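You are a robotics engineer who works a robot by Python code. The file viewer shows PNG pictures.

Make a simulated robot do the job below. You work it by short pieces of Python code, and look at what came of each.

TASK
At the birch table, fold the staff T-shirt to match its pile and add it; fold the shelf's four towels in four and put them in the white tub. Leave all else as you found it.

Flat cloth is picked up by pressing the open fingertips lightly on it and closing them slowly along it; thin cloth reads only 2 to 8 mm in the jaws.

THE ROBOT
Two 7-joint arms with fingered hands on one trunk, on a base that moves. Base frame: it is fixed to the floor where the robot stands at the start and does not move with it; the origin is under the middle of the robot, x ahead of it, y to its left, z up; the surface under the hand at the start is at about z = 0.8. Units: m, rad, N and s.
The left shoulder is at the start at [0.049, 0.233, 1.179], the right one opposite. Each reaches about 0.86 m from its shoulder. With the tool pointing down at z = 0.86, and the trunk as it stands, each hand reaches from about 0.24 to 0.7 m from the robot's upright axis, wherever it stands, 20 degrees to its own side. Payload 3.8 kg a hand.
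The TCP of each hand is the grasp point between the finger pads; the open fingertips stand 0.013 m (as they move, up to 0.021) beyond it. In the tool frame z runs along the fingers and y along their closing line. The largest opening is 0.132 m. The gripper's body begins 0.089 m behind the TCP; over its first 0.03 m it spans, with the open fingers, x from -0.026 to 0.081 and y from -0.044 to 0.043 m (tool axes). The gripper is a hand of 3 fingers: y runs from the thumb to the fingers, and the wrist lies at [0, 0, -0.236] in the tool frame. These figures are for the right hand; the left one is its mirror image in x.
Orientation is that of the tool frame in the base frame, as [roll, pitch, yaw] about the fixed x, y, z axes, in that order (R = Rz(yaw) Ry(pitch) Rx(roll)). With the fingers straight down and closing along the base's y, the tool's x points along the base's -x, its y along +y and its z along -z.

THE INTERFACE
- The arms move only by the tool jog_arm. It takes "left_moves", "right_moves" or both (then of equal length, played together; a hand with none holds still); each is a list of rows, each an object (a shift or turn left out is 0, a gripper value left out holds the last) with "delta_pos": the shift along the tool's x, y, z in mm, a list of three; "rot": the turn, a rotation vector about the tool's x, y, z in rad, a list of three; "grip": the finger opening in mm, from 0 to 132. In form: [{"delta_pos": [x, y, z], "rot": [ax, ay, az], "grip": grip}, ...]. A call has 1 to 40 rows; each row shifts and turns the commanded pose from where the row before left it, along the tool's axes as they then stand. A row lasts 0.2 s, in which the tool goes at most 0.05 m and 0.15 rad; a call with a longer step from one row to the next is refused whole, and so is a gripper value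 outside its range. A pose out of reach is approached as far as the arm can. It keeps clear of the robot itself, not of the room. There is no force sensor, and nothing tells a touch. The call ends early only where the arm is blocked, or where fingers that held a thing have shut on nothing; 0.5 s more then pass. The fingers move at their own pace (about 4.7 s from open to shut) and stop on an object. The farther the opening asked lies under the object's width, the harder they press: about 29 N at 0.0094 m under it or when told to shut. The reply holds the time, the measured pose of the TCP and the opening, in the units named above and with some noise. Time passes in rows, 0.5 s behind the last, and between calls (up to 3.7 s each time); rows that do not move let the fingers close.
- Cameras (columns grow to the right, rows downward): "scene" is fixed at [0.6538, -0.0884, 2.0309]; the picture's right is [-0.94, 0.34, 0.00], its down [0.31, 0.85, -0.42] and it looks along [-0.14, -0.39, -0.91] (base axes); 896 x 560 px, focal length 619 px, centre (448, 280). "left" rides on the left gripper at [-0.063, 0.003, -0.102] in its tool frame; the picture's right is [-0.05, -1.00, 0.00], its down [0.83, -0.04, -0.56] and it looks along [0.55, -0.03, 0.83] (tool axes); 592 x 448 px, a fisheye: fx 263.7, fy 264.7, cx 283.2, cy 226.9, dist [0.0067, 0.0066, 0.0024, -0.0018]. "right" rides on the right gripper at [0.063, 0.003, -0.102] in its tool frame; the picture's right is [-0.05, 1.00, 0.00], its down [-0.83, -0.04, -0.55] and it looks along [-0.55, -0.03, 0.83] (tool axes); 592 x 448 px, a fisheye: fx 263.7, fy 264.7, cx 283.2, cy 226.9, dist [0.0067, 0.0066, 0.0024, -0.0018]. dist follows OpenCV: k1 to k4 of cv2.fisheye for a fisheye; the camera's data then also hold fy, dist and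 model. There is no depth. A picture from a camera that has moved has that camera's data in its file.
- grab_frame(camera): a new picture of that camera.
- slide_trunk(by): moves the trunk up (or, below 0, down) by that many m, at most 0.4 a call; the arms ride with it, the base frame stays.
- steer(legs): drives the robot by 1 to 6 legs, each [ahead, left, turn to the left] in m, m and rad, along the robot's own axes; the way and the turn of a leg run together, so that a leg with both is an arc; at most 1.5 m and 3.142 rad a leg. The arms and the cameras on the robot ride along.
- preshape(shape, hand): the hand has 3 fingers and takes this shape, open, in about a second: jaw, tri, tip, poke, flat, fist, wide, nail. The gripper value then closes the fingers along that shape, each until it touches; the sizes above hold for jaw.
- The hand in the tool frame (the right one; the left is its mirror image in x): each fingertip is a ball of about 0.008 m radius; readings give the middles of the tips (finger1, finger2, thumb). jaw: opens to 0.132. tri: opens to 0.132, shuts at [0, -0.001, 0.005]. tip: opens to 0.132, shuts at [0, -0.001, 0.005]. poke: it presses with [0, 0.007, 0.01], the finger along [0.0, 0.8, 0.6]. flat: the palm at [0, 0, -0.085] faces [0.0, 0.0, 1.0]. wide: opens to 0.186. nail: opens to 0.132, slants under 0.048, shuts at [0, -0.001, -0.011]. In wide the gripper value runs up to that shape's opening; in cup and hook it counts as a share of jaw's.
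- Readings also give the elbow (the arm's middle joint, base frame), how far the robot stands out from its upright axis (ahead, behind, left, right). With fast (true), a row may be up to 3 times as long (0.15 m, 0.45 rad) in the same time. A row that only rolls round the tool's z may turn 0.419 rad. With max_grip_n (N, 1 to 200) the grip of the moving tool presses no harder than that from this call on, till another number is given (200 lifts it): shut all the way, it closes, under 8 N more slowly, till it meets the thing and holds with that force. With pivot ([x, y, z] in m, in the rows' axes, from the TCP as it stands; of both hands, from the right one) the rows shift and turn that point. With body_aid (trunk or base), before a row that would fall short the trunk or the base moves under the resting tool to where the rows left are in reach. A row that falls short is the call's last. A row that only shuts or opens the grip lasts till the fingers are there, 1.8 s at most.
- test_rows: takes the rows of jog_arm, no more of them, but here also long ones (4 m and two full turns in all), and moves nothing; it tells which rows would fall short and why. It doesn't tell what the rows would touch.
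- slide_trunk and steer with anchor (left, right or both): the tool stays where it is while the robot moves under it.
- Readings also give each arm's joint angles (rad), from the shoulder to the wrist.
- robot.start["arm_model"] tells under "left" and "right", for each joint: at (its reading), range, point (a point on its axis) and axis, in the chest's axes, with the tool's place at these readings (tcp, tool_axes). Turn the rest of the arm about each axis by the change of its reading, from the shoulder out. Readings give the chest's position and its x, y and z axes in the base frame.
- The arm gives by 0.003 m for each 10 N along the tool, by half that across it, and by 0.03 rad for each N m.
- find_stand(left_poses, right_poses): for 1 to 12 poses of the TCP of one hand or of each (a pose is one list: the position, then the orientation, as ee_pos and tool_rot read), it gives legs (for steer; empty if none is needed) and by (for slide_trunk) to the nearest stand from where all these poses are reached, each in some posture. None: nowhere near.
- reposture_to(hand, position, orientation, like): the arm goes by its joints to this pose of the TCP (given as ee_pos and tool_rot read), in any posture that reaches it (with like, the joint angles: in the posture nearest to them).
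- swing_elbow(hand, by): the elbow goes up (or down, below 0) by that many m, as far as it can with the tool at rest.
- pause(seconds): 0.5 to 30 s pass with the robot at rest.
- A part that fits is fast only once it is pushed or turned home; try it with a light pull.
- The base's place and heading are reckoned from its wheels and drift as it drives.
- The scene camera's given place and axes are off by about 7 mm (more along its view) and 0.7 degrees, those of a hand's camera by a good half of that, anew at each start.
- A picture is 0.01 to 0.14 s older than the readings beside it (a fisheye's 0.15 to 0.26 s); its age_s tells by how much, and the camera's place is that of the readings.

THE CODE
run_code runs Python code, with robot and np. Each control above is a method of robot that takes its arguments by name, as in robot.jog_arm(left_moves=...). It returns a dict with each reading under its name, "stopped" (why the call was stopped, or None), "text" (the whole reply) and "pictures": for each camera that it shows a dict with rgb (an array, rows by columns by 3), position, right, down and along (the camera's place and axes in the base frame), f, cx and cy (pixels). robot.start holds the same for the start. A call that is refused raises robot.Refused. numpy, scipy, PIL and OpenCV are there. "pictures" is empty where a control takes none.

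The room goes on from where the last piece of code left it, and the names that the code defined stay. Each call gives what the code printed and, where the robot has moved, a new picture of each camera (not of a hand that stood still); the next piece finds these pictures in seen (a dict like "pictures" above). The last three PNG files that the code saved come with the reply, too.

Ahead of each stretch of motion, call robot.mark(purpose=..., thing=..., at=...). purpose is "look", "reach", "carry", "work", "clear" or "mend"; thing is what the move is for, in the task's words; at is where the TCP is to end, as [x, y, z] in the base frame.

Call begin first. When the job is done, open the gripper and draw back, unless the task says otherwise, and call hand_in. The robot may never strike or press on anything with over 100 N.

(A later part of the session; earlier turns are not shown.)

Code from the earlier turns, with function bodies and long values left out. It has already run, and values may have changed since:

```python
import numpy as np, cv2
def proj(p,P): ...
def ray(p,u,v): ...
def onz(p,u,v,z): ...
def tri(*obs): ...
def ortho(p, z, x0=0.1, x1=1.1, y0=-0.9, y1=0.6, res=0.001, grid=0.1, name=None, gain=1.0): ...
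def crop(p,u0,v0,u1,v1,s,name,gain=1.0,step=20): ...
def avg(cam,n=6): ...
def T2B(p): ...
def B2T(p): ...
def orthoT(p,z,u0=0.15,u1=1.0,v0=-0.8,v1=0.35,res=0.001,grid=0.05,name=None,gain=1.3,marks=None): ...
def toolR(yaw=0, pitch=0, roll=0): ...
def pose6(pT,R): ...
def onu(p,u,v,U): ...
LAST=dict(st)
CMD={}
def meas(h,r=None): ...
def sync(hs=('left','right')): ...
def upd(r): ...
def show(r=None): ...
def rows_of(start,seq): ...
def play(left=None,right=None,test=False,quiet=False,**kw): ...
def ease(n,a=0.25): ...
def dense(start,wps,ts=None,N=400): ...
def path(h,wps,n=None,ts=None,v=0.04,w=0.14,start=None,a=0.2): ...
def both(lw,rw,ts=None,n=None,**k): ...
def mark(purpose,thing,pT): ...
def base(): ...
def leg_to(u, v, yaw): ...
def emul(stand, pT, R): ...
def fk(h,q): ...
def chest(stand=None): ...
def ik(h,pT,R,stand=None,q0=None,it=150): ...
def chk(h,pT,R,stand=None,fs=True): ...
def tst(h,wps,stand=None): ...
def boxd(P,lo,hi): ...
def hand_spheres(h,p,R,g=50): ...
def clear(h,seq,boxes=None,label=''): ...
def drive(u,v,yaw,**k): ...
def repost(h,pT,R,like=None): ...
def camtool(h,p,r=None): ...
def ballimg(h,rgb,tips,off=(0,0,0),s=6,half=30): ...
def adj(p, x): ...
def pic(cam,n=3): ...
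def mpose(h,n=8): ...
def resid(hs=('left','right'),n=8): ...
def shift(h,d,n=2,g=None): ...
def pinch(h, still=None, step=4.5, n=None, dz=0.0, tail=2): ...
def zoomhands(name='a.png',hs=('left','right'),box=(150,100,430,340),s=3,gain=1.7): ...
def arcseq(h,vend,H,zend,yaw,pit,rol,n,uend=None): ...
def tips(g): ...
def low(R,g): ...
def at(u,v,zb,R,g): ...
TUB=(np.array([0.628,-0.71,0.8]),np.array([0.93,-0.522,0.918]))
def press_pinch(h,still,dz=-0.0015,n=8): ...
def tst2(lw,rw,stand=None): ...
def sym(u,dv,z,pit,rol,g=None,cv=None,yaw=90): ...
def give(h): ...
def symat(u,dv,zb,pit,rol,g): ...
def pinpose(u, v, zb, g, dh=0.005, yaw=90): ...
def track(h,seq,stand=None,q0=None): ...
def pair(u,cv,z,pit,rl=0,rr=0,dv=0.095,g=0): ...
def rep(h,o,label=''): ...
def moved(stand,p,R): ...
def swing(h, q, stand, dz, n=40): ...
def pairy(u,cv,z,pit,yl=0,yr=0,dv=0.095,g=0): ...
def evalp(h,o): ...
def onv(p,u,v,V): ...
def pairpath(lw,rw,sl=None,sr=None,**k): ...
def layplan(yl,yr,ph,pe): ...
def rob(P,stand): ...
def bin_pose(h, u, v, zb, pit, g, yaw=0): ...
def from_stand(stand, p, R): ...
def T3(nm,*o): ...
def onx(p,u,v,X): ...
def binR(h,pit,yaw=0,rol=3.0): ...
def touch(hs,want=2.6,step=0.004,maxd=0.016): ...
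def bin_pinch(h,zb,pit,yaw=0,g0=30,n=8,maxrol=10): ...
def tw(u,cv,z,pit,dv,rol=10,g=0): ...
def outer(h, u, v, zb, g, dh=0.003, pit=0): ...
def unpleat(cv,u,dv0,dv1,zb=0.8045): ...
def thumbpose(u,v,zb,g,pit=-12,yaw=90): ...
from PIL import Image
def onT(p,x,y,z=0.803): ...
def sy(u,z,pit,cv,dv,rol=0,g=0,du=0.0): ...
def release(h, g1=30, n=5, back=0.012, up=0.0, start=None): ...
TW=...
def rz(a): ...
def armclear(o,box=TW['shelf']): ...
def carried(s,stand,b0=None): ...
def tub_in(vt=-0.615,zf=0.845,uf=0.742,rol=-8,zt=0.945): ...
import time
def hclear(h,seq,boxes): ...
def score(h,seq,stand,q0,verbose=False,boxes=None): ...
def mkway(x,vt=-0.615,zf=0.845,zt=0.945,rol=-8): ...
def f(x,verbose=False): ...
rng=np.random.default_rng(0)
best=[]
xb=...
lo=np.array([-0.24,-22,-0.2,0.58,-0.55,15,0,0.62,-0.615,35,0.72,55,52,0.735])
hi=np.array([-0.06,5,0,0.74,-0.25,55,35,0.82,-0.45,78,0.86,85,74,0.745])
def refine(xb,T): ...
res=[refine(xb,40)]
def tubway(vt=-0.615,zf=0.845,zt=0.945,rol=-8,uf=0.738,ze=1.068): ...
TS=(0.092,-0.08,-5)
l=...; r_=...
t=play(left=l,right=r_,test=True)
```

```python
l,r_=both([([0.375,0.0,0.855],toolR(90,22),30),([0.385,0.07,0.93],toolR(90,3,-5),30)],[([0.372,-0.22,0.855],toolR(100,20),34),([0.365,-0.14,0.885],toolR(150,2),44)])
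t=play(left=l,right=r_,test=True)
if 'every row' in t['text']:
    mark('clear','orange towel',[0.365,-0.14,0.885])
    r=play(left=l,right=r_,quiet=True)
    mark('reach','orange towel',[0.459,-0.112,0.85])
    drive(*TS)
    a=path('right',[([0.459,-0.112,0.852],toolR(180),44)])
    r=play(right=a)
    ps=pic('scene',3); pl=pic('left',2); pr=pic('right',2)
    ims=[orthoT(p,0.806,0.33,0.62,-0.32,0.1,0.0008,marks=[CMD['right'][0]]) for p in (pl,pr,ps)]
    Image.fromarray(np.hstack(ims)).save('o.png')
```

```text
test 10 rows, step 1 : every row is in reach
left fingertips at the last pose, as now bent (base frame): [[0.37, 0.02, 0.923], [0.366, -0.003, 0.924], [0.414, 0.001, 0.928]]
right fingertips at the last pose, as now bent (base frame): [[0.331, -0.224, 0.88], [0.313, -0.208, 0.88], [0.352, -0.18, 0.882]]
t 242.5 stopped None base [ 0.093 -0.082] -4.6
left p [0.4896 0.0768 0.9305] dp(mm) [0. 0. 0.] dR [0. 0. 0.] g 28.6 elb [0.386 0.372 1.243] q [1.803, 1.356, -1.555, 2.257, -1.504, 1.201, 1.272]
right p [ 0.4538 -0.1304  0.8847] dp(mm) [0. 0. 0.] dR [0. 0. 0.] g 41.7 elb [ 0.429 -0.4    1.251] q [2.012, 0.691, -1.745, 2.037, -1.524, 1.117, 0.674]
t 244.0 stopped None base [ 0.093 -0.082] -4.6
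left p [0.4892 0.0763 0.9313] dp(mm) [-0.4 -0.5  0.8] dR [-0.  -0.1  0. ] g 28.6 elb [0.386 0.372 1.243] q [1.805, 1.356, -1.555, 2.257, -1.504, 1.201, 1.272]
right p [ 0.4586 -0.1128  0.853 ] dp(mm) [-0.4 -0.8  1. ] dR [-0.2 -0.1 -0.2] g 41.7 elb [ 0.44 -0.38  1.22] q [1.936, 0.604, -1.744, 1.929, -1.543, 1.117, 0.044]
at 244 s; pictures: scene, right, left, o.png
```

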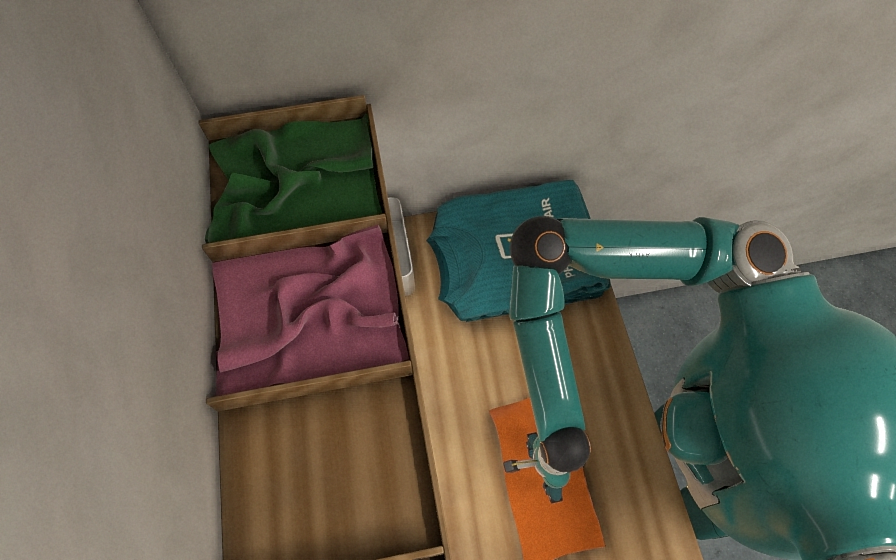

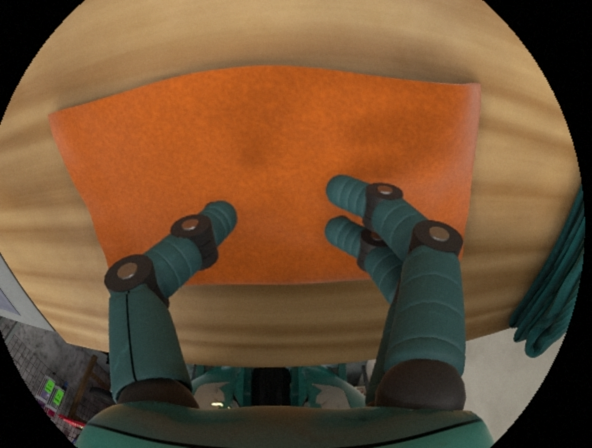

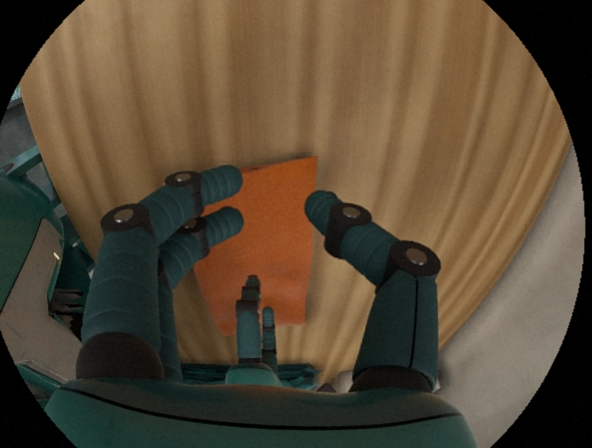

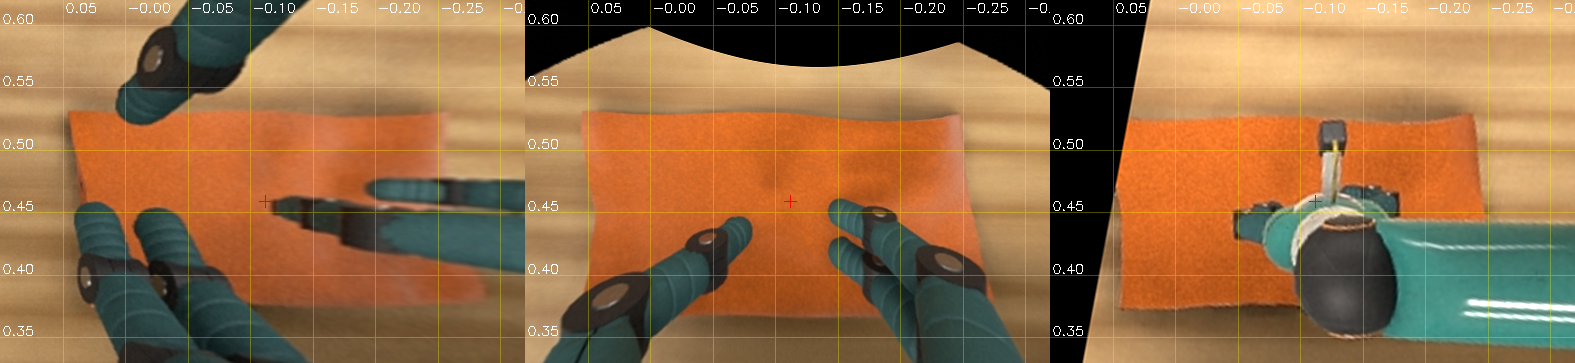

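```python
mark('reach','orange towel',[0.453,-0.108,0.815])
a=path('right',[([0.4535,-0.108,0.828],toolR(180),44),([0.453,-0.108,0.8155],toolR(180),44)],n=4)
r=play(right=a,quiet=True); print(give('right'))
touch(['right'],want=2.4)
mark('work','orange towel',[0.453,-0.108,0.815])
r=play(right=pinch('right',0,n=9))
```

```text
3.8000000000000256
t 247.8 stopped None base [ 0.093 -0.082] -4.6
left p [0.4889 0.0764 0.9313] dp(mm) [-0.8 -0.3  0.8] dR [-0.  -0.1  0. ] g 28.6 elb [0.386 0.372 1.243] q [1.805, 1.358, -1.555, 2.258, -1.503, 1.203, 1.272]
right p [ 0.4527 -0.1078  0.8179] dp(mm) [-0.3  0.2  2.4] dR [-0.2 -0.2 -0.3] g 15.8 elb [ 0.444 -0.368  1.2  ] q [1.895, 0.548, -1.798, 1.902, -1.613, 1.066, 0.089]
at 248 s; pictures: scene, right
```

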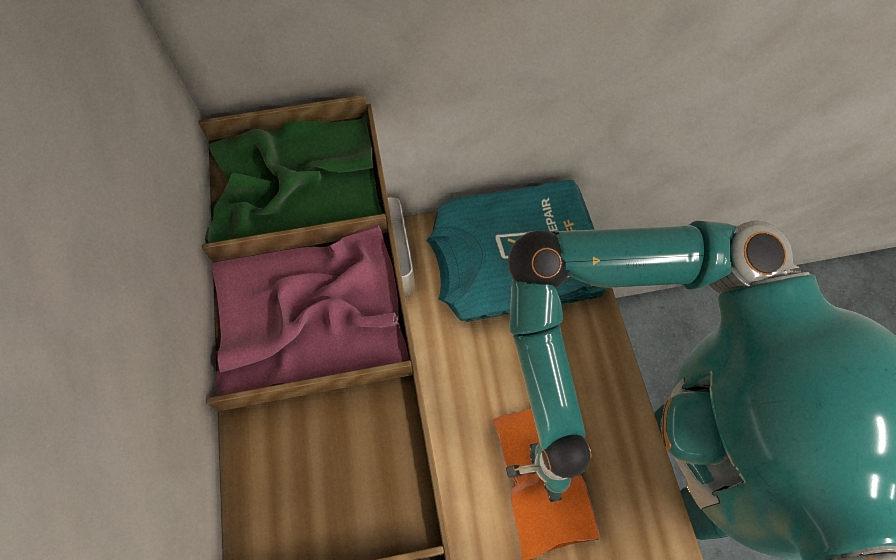

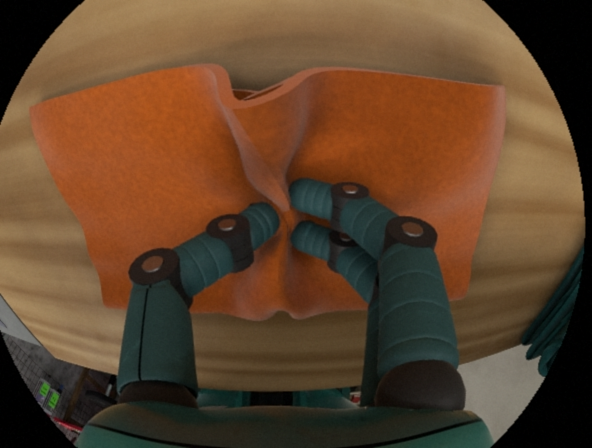

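```python
mark('work','orange towel',[0.55,-0.18,1.01])
b=path('right',[([0.455,-0.108,0.88],toolR(180),0),([0.465,-0.112,0.955],toolR(175),0),([0.55,-0.18,1.01],rz(10)@toolR(90,18),0)],v=0.03)
t=play(right=b,test=True)
if 'every row' in t['text']:
    r=play(right=b)
    ps=pic('scene',3); pl=pic('left',2); pr=pic('right',2)
    crop(pl,180,180,400,400,4,'c3.png',1.5)
```

```text
test 29 rows, step 1 : every row is in reach
right fingertips at the last pose, as now bent (base frame): [[0.501, -0.28, 1.004], [0.501, -0.256, 1.004], [0.521, -0.268, 1.012]]
t 253.9 stopped None base [ 0.093 -0.082] -4.6
left p [0.4892 0.0763 0.9308] dp(mm) [-0.4 -0.5  0.3] dR [-0.  -0.1  0. ] g 28.6 elb [0.386 0.372 1.243] q [1.803, 1.356, -1.557, 2.257, -1.504, 1.201, 1.272]
right p [ 0.5499 -0.1808  1.0104] dp(mm) [-0.1 -0.8  0.4] dR [0.2 0.1 0.2] g 9.2 elb [ 0.376 -0.461  1.323] q [2.215, 0.967, -1.73, 2.023, -1.508, 1.112, 1.25]
at 256 s; pictures: scene, right, c3.png
```

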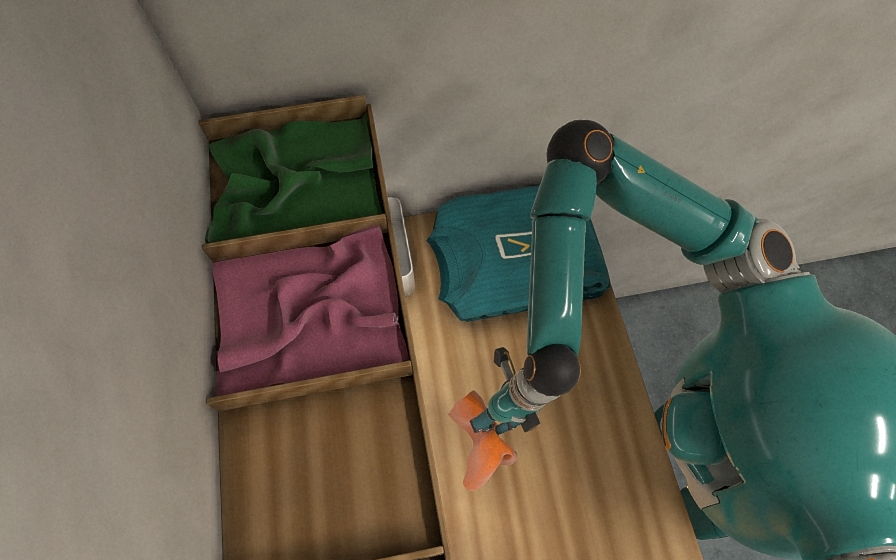

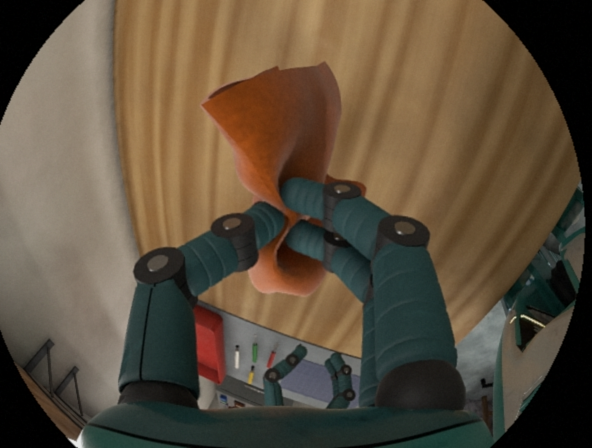

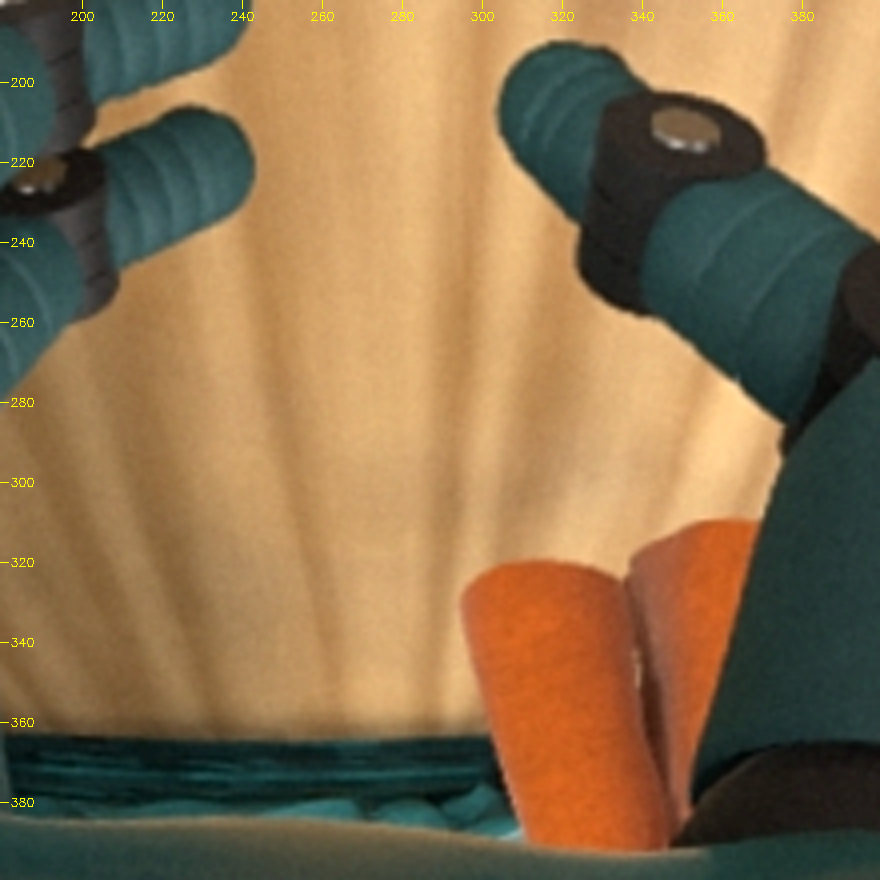

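```python
crop(pic('scene',6),430,370,560,510,6,'c1.png',1.3)
crop(pr,170,40,400,320,3,'c2.png',1.9)
crop(pl,240,280,440,400,4,'c3.png',1.5)
```

```text
at 256 s; pictures: c1.png, c2.png, c3.png
```

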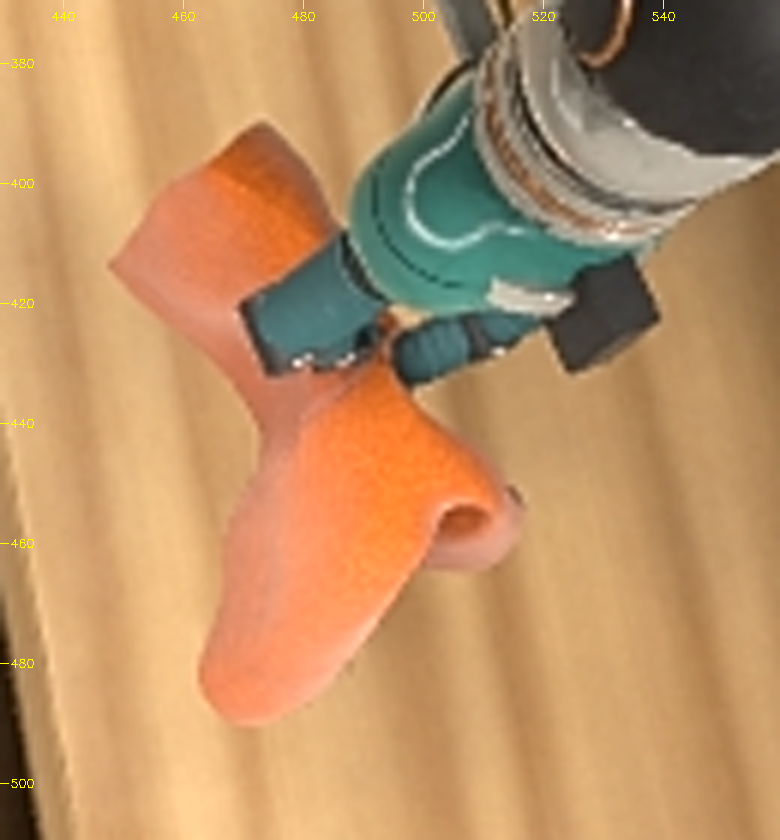

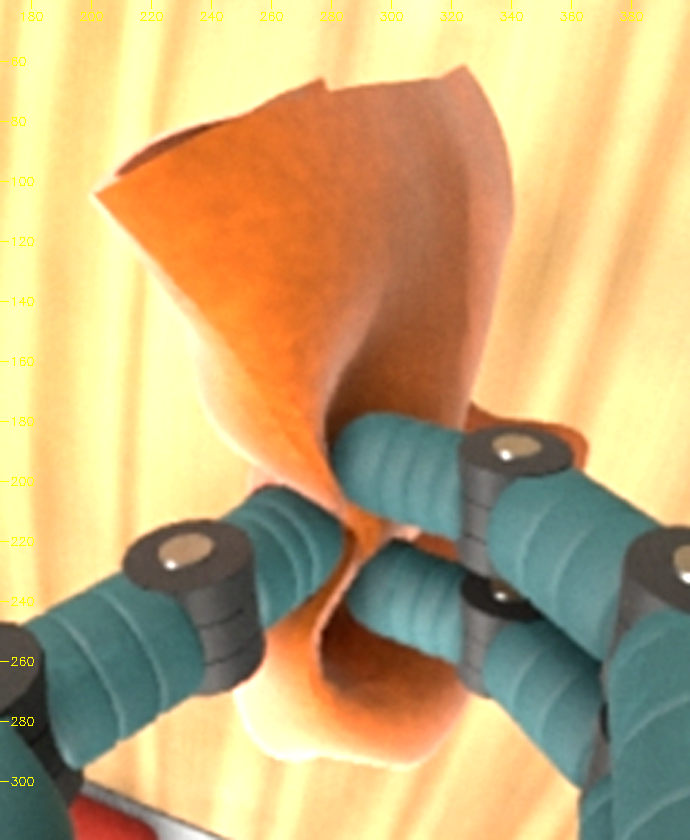

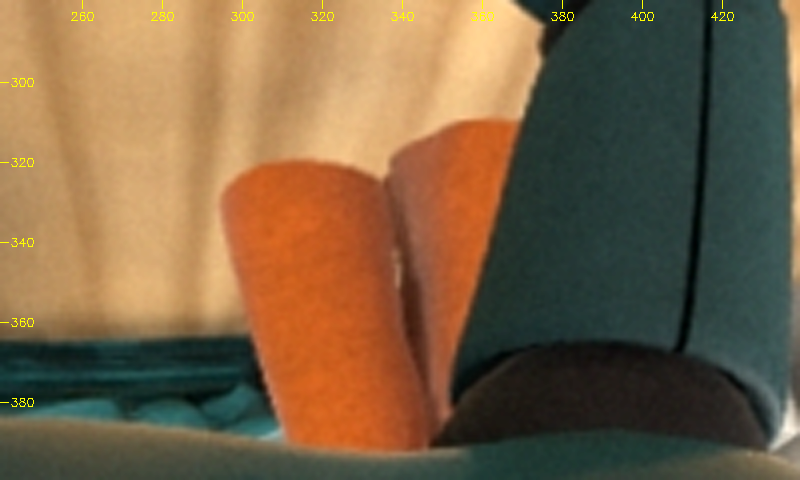

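```python
mark('work','orange towel',[0.455,-0.20,0.828])
b=path('right',[([0.615,-0.20,0.975],toolR(90,20),0),([0.61,-0.20,0.94],toolR(90,22),0),([0.575,-0.20,0.91],toolR(90,25),0),([0.51,-0.20,0.86],toolR(90,29),0),([0.455,-0.20,0.828],toolR(90,31),0)],v=0.022)
clear('right',b,TW); o=track('right',b); rep('right',o)
t=play(right=b,test=True)
if 'every row' in t['text']:
    r=play(right=b)
    ps=pic('scene',5); pl=pic('left',2); pr=pic('right',2)
    crop(ps,440,370,600,510,5,'c1.png',1.3)
```

```text
right 18 rows; clearance {'shelf': (0.056, 3, 2), 'tubL': (0.264, 7, 4), 'tubR': (0.428, 7, 4), 'tubF': (0.264, 7, 4), 'tubB': (0.423, 6, 4)} zmin 0.833 vmin -0.287
    right maxerr 0.0002 elb vmin -0.459 zmin 1.19 end elb [ 0.43 -0.43  1.19] wr vmin -0.202 margins [0.76 1.13 0.58 0.11 0.35 0.67 0.75]
test 18 rows, step 1 : every row is in reach
right fingertips at the last pose, as now bent (base frame): [[0.408, -0.283, 0.822], [0.411, -0.259, 0.821], [0.422, -0.273, 0.831]]
t 259.9 stopped None base [ 0.093 -0.082] -4.6
left p [0.4892 0.0765 0.9309] dp(mm) [-0.5 -0.3  0.4] dR [-0.  -0.1  0. ] g 28.6 elb [0.386 0.372 1.243] q [1.805, 1.358, -1.555, 2.258, -1.504, 1.201, 1.272]
right p [ 0.4544 -0.1994  0.8284] dp(mm) [-0.6  0.6  0.4] dR [-0.  -0.2 -0. ] g 8.8 elb [ 0.428 -0.432  1.191] q [1.831, 0.733, -1.977, 2.407, -2.512, 1.353, 2.246]
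at 260 s; pictures: scene, right, c1.png
```

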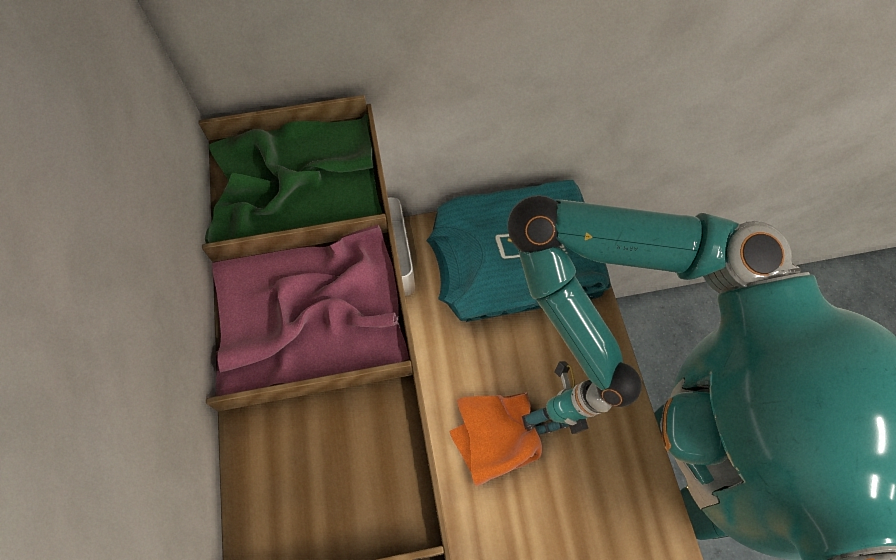

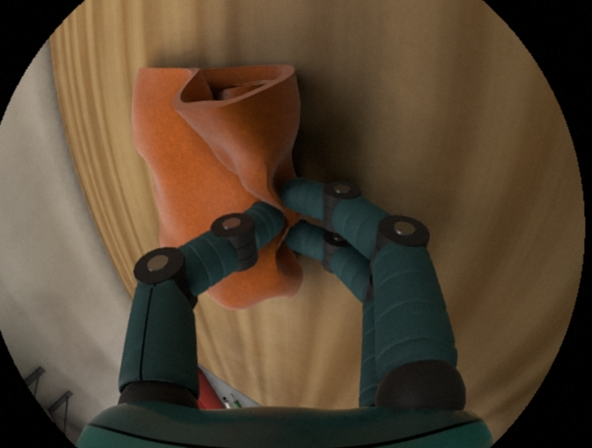

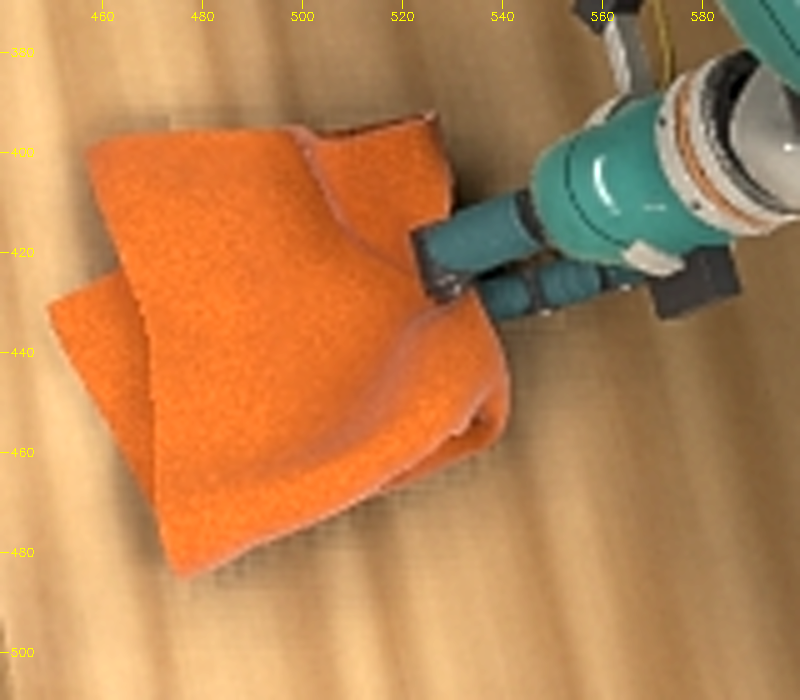

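```python
pl=pic('left',6); pr=pic('right',4)
crop(pl,220,220,400,380,5,'c3.png',1.6)
crop(pr,110,40,350,330,3,'c2.png',1.9)
orthoT(ps,0.81,0.40,0.66,-0.33,-0.07,0.0004,name='o.png');
```

```text
at 260 s; pictures: c3.png, c2.png, o.png
```

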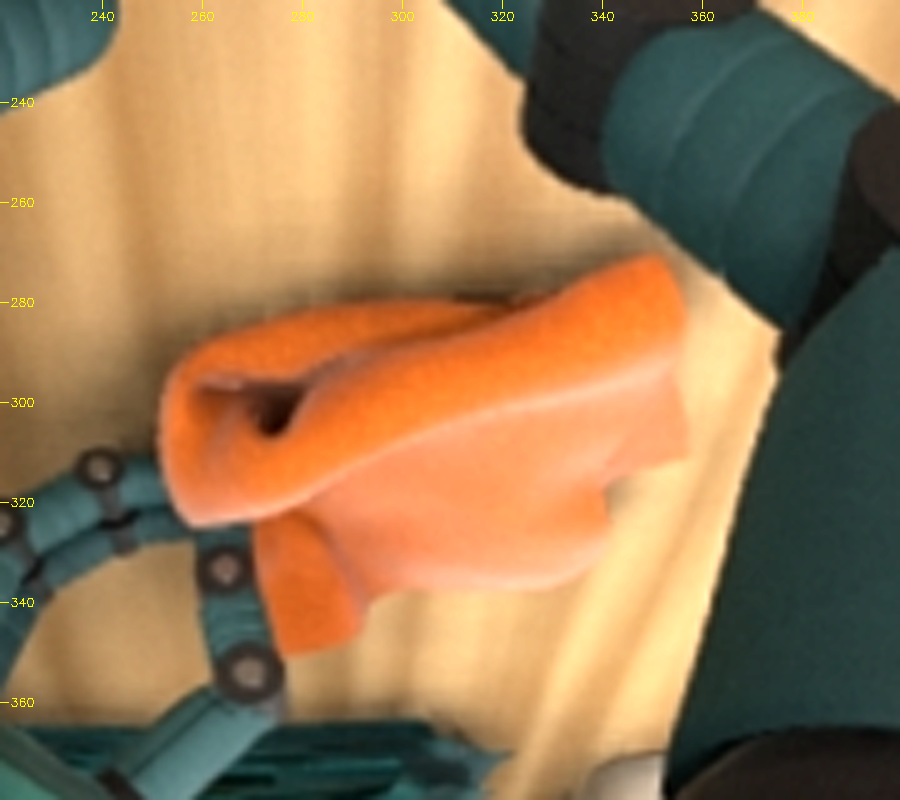

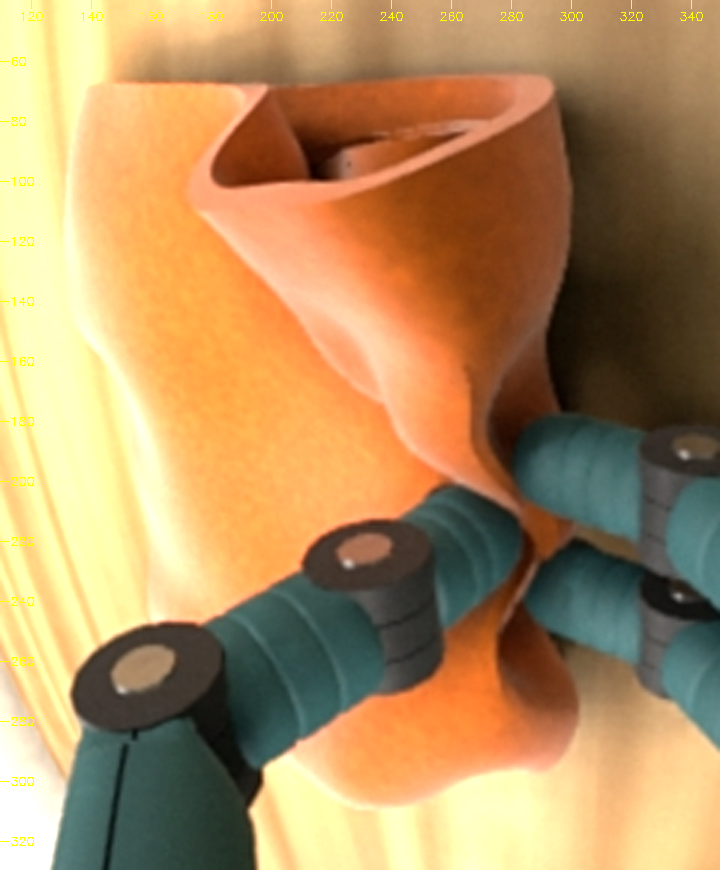

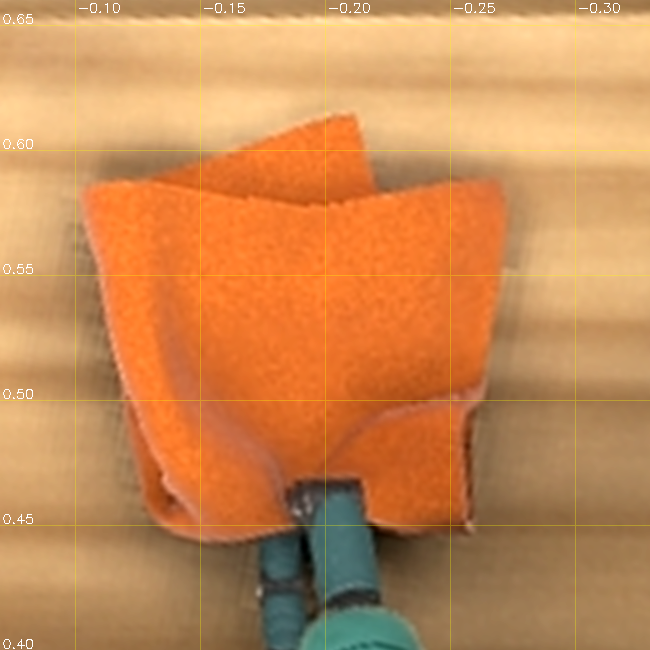

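```python
mark('mend','orange towel',[0.555,-0.262,0.85])
a=release('right',g1=30,n=4,back=0.014)
b=path('right',[([0.452,-0.205,0.865],toolR(90,22),30),([0.52,-0.25,0.875],toolR(90,6),28),([0.553,-0.262,0.852],toolR(90,0),28)],start=a[-1])
t=play(right=a+b,test=True)
if 'every row' in t['text']:
    r=play(right=a+b)
    ps=pic('scene',4); pl=pic('left',3); pr=pic('right',3)
    ims=[orthoT(p,0.808,0.40,0.66,-0.33,-0.07,0.0005,marks=[CMD['right'][0]]) for p in (pl,pr,ps)]
    Image.fromarray(np.hstack(ims)).save('o.png')
```

```text
test 10 rows, step 1 : every row is in reach
right fingertips at the last pose, as now bent (base frame): [[0.492, -0.36, 0.848], [0.495, -0.336, 0.849], [0.508, -0.351, 0.851]]
t 262.4 stopped None base [ 0.093 -0.082] -4.6
left p [0.4892 0.0765 0.9312] dp(mm) [-0.5 -0.3  0.7] dR [-0.  -0.1  0. ] g 28.6 elb [0.386 0.372 1.243] q [1.805, 1.358, -1.555, 2.258, -1.504, 1.201, 1.272]
right p [ 0.5522 -0.2617  0.8527] dp(mm) [-0.8  0.3  0.7] dR [ 0.1  0.  -0.1] g 28.4 elb [ 0.402 -0.475  1.235] q [1.922, 0.922, -1.883, 1.768, -1.41, 1.038, 1.073]
at 262 s; pictures: scene, right, o.png
```

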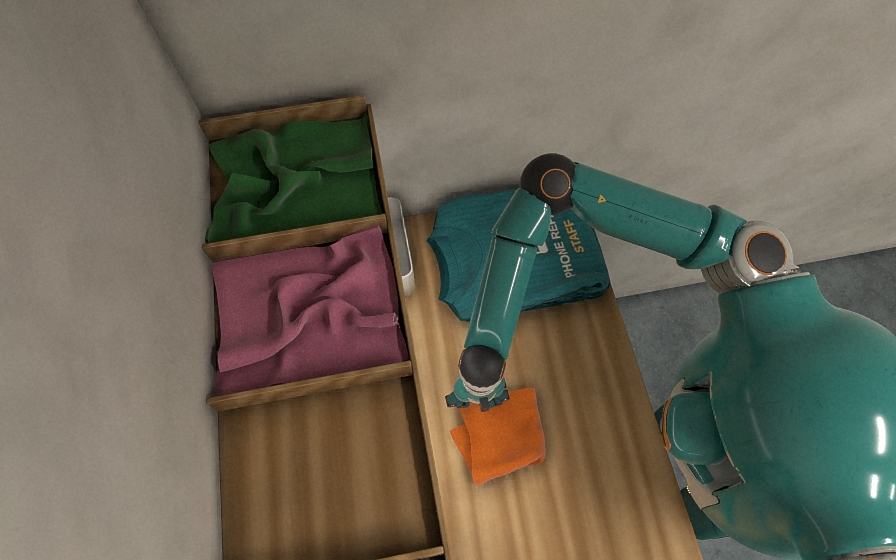

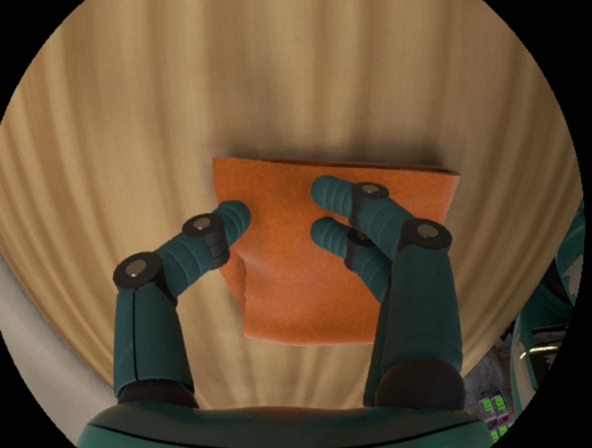

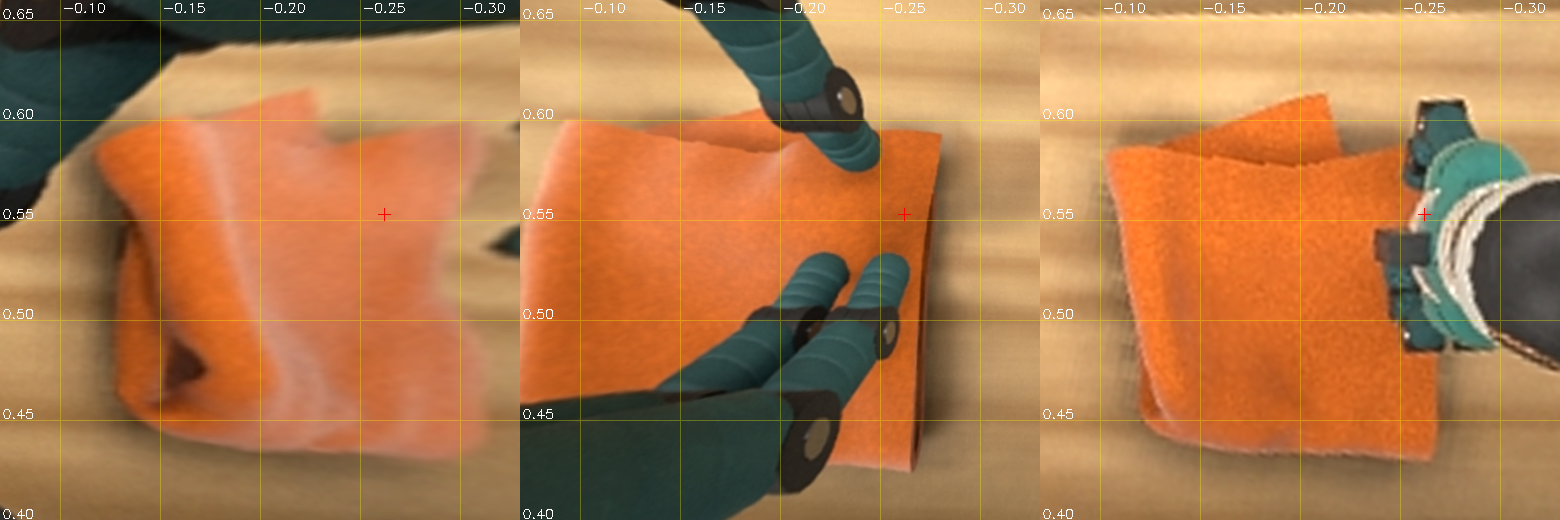

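```python
pr=pic('right',8); pl=pic('left',6)
crop(pr,200,130,480,230,5,'c2.png',1.9)
crop(pl,230,240,380,360,6,'c3.png',1.6)
crop(pic('scene',8),440,380,560,500,7,'c1.png',1.3);
```

```text
at 262 s; pictures: c2.png, c3.png, c1.png
```

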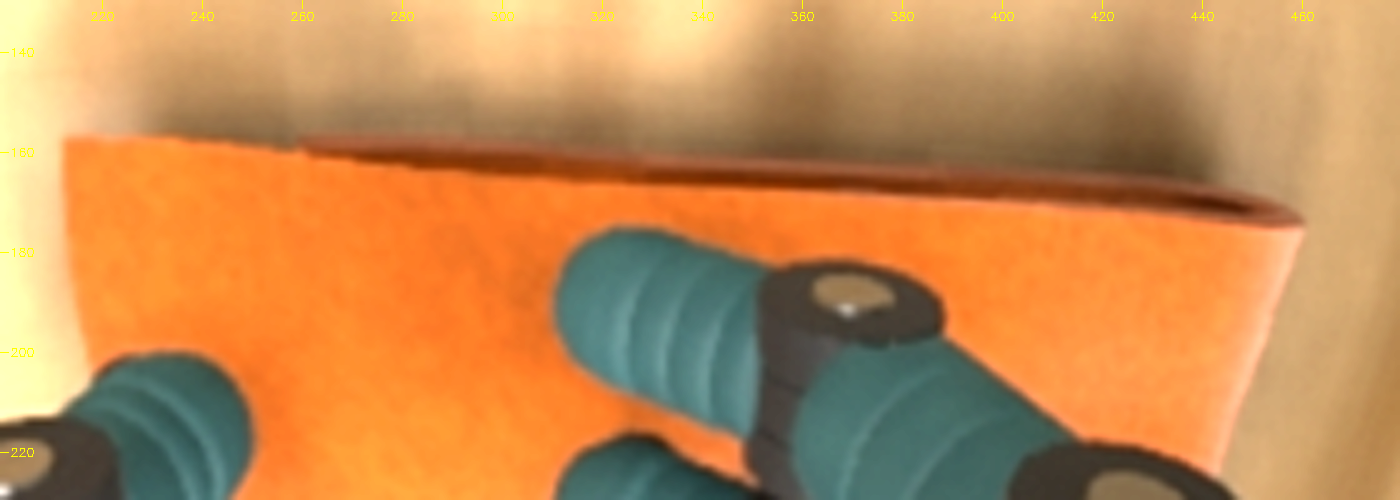

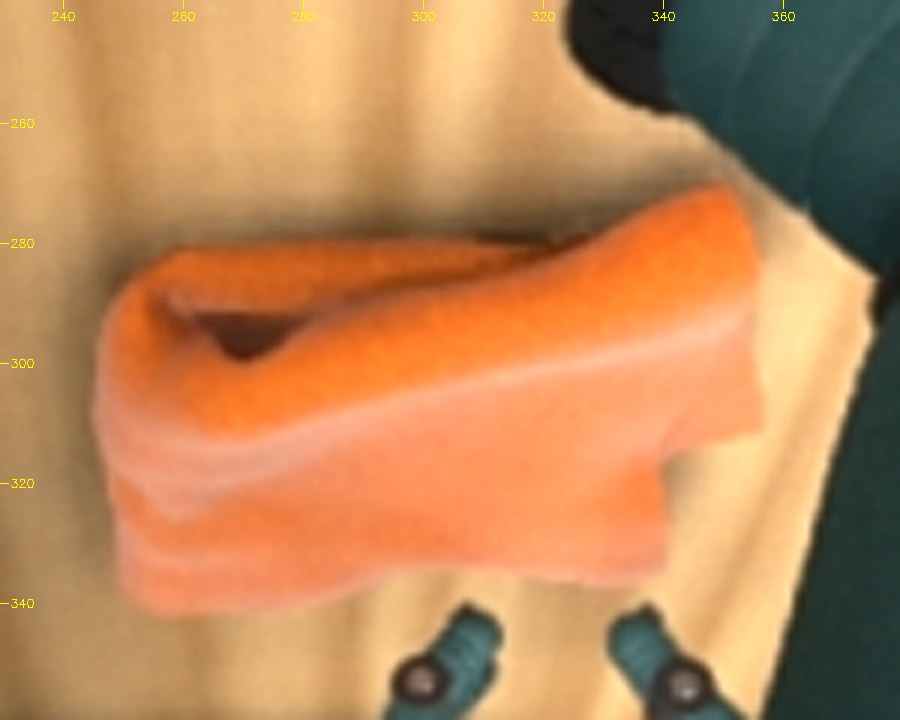

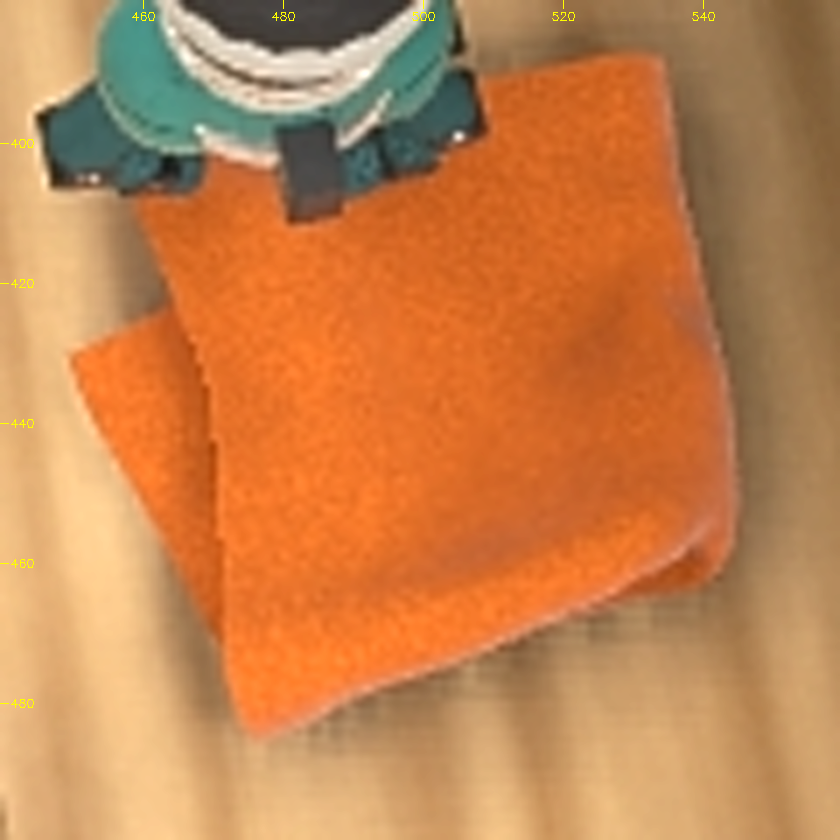

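```python
p,R=meas('right')[:2]
def tooltrace(pc,px,xplane):
    o=R.T@(B2T(pc['position'])-p); d=R.T@B2T(ray(pc,*px)); t=(xplane-o[0])/d[0]; return (o+t*d).round(4)
for nm,px,x in (('tip',(325,190),0.012),('j3',(369,188),0.021),('j2',(427,231),0.022),('thumb tip',(234,215),0.0),('tj3',(202,221),0.009),('tj2',(136,267),0.011)):
    print(nm,tooltrace(pr,px,x))
T3('T right corner',(pr,212,157),(pl,340,335))
T3('T left corner',(ps,476,485),(pl,351,270))
T3('B corner',(ps,449.5,430),(pl,357,311))
```

```text
tip [0.012  0.0219 0.0052]
j3 [ 0.021   0.0376 -0.0123]
j2 [ 0.022   0.0479 -0.0453]
thumb tip [ 0.     -0.0233  0.0058]
tj3 [ 0.009  -0.0333 -0.0131]
tj2 [ 0.011  -0.0504 -0.0451]
T right corner [ 0.5919 -0.2837  0.8185] [0.0018 0.0018]
T left corner [ 0.5826 -0.102   0.8203] [0.0008 0.0008]
B corner [ 0.6126 -0.212   0.8149] [0.0005 0.0005]
at 262 s; pictures: none, as the robot has not moved
```

```python
def fpose(u,v,zb,R,g,which='f'):
    t=tips(g); q=t[:2].mean(0) if which=='f' else t[2]
    return (np.array([u,v,zb+0.008])-R@q,R,g)
mark('mend','orange towel',[0.572,-0.30,0.83])
Rr=toolR(180,0,38)
a=path('right',[([0.562,-0.285,0.855],toolR(135,0,15),32),fpose(0.572,-0.312,0.808,Rr,36)])
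o=track('right',a); rep('right',o)
clear('right',a,{'pile':(np.array([0.225,-0.715,0.8]),np.array([0.59,-0.43,0.86])),'tub':TUB})
t=play(right=a,test=True)
if 'every row' in t['text']:
    r=play(right=a); pr=pic('right',6); crop(pr,120,130,420,400,3,'c2.png',1.9)
```

```text
right maxerr 0.0003 elb vmin -0.572 zmin 1.13 end elb [ 0.33 -0.57  1.13] wr vmin -0.44 margins [1.05 1.33 0.69 0.72 1.45 0.98 1.67]
 right 15 rows; clearance {'pile': (0.048, 14, 3), 'tub': (0.101, 14, 1)} zmin 0.834 vmin -0.481
test 15 rows, step 1 : every row is in reach
right fingertips at the last pose, as now bent (base frame): [[0.524, -0.401, 0.819], [0.501, -0.397, 0.819], [0.518, -0.364, 0.848]]
t 265.8 stopped None base [ 0.093 -0.082] -4.6
left p [0.4892 0.0765 0.9309] dp(mm) [-0.5 -0.3  0.4] dR [-0.  -0.1  0. ] g 28.6 elb [0.386 0.372 1.243] q [1.801, 1.354, -1.557, 2.255, -1.506, 1.199, 1.272]
right p [ 0.5719 -0.2943  0.8365] dp(mm) [-0.1 -0.2  0.6] dR [ 0.3 -0.2  0.2] g 34.6 elb [ 0.328 -0.572  1.135] q [1.368, 1.175, -1.415, 1.546, -0.913, 0.902, -1.344]
at 266 s; pictures: scene, right, c2.png
```

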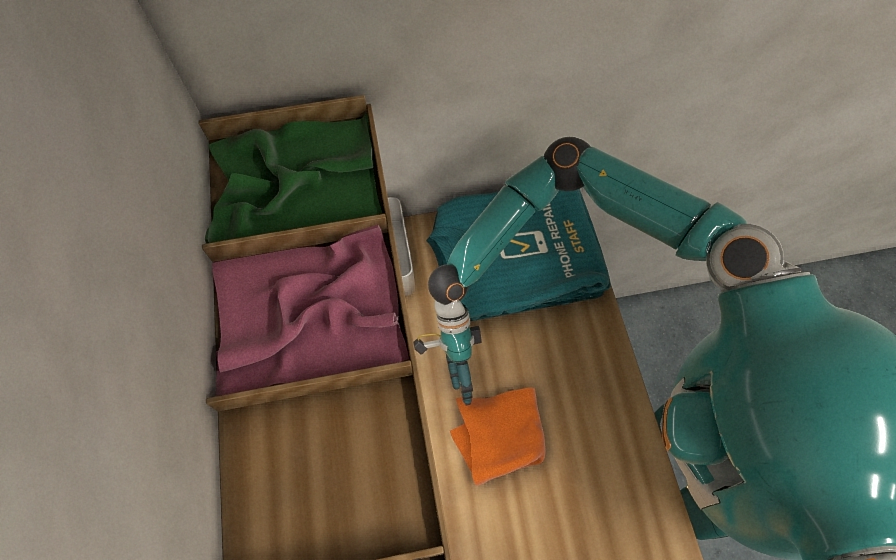

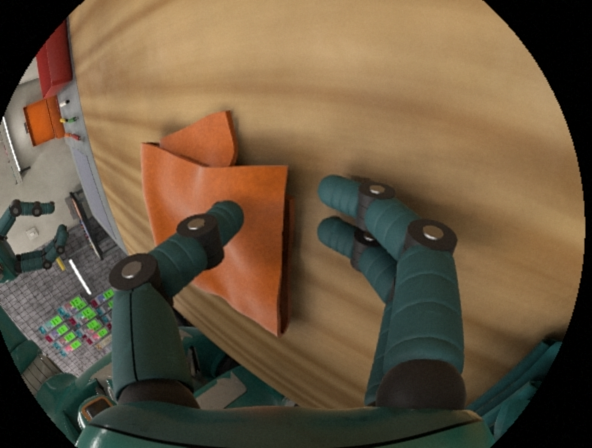

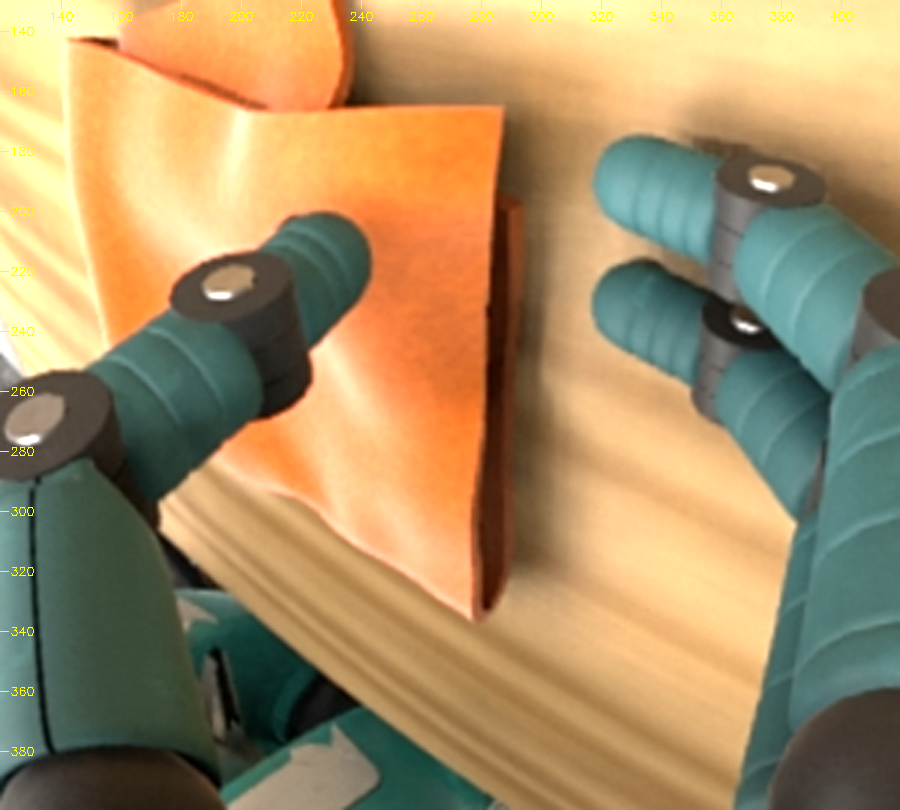

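```python
crop(pr,130,95,310,215,6,'c2.png',1.5)
T3('inner corner',(pr,228,111.5),(pl,357,311))
T3('T right',(pr,287,165),(pl,340,335))
T3('T left',(pr,142,142),(pl,353,271))
for px in [(228,111.5),(237,150),(231,165),(160,138),(293,197)]:
    print(px,[onT(pr,*px,z).round(4) for z in (0.805,0.812)])
orthoT(pr,0.808,0.50,0.66,-0.33,-0.07,0.0003,name='o.png');
```

```text
inner corner [ 0.6161 -0.2279  0.8054] [0.0013 0.0013]
T right [ 0.5929 -0.2854  0.8185] [0.001 0.001]
T left [ 0.5867 -0.105   0.82  ] [0.0015 0.0015]
(228, 111.5) [array([ 0.6148, -0.228 ,  0.805 ]), array([ 0.6163, -0.2364,  0.812 ])]
(237, 150) [array([ 0.5886, -0.2327,  0.805 ]), array([ 0.5917, -0.2409,  0.812 ])]
(231, 165) [array([ 0.5763, -0.2243,  0.805 ]), array([ 0.5801, -0.233 ,  0.812 ])]
(160, 138) [array([ 0.5882, -0.1169,  0.805 ]), array([ 0.5914, -0.1323,  0.812 ])]
(293, 197) [array([ 0.5658, -0.2784,  0.805 ]), array([ 0.5703, -0.2837,  0.812 ])]
at 266 s; pictures: c2.png, o.png
```

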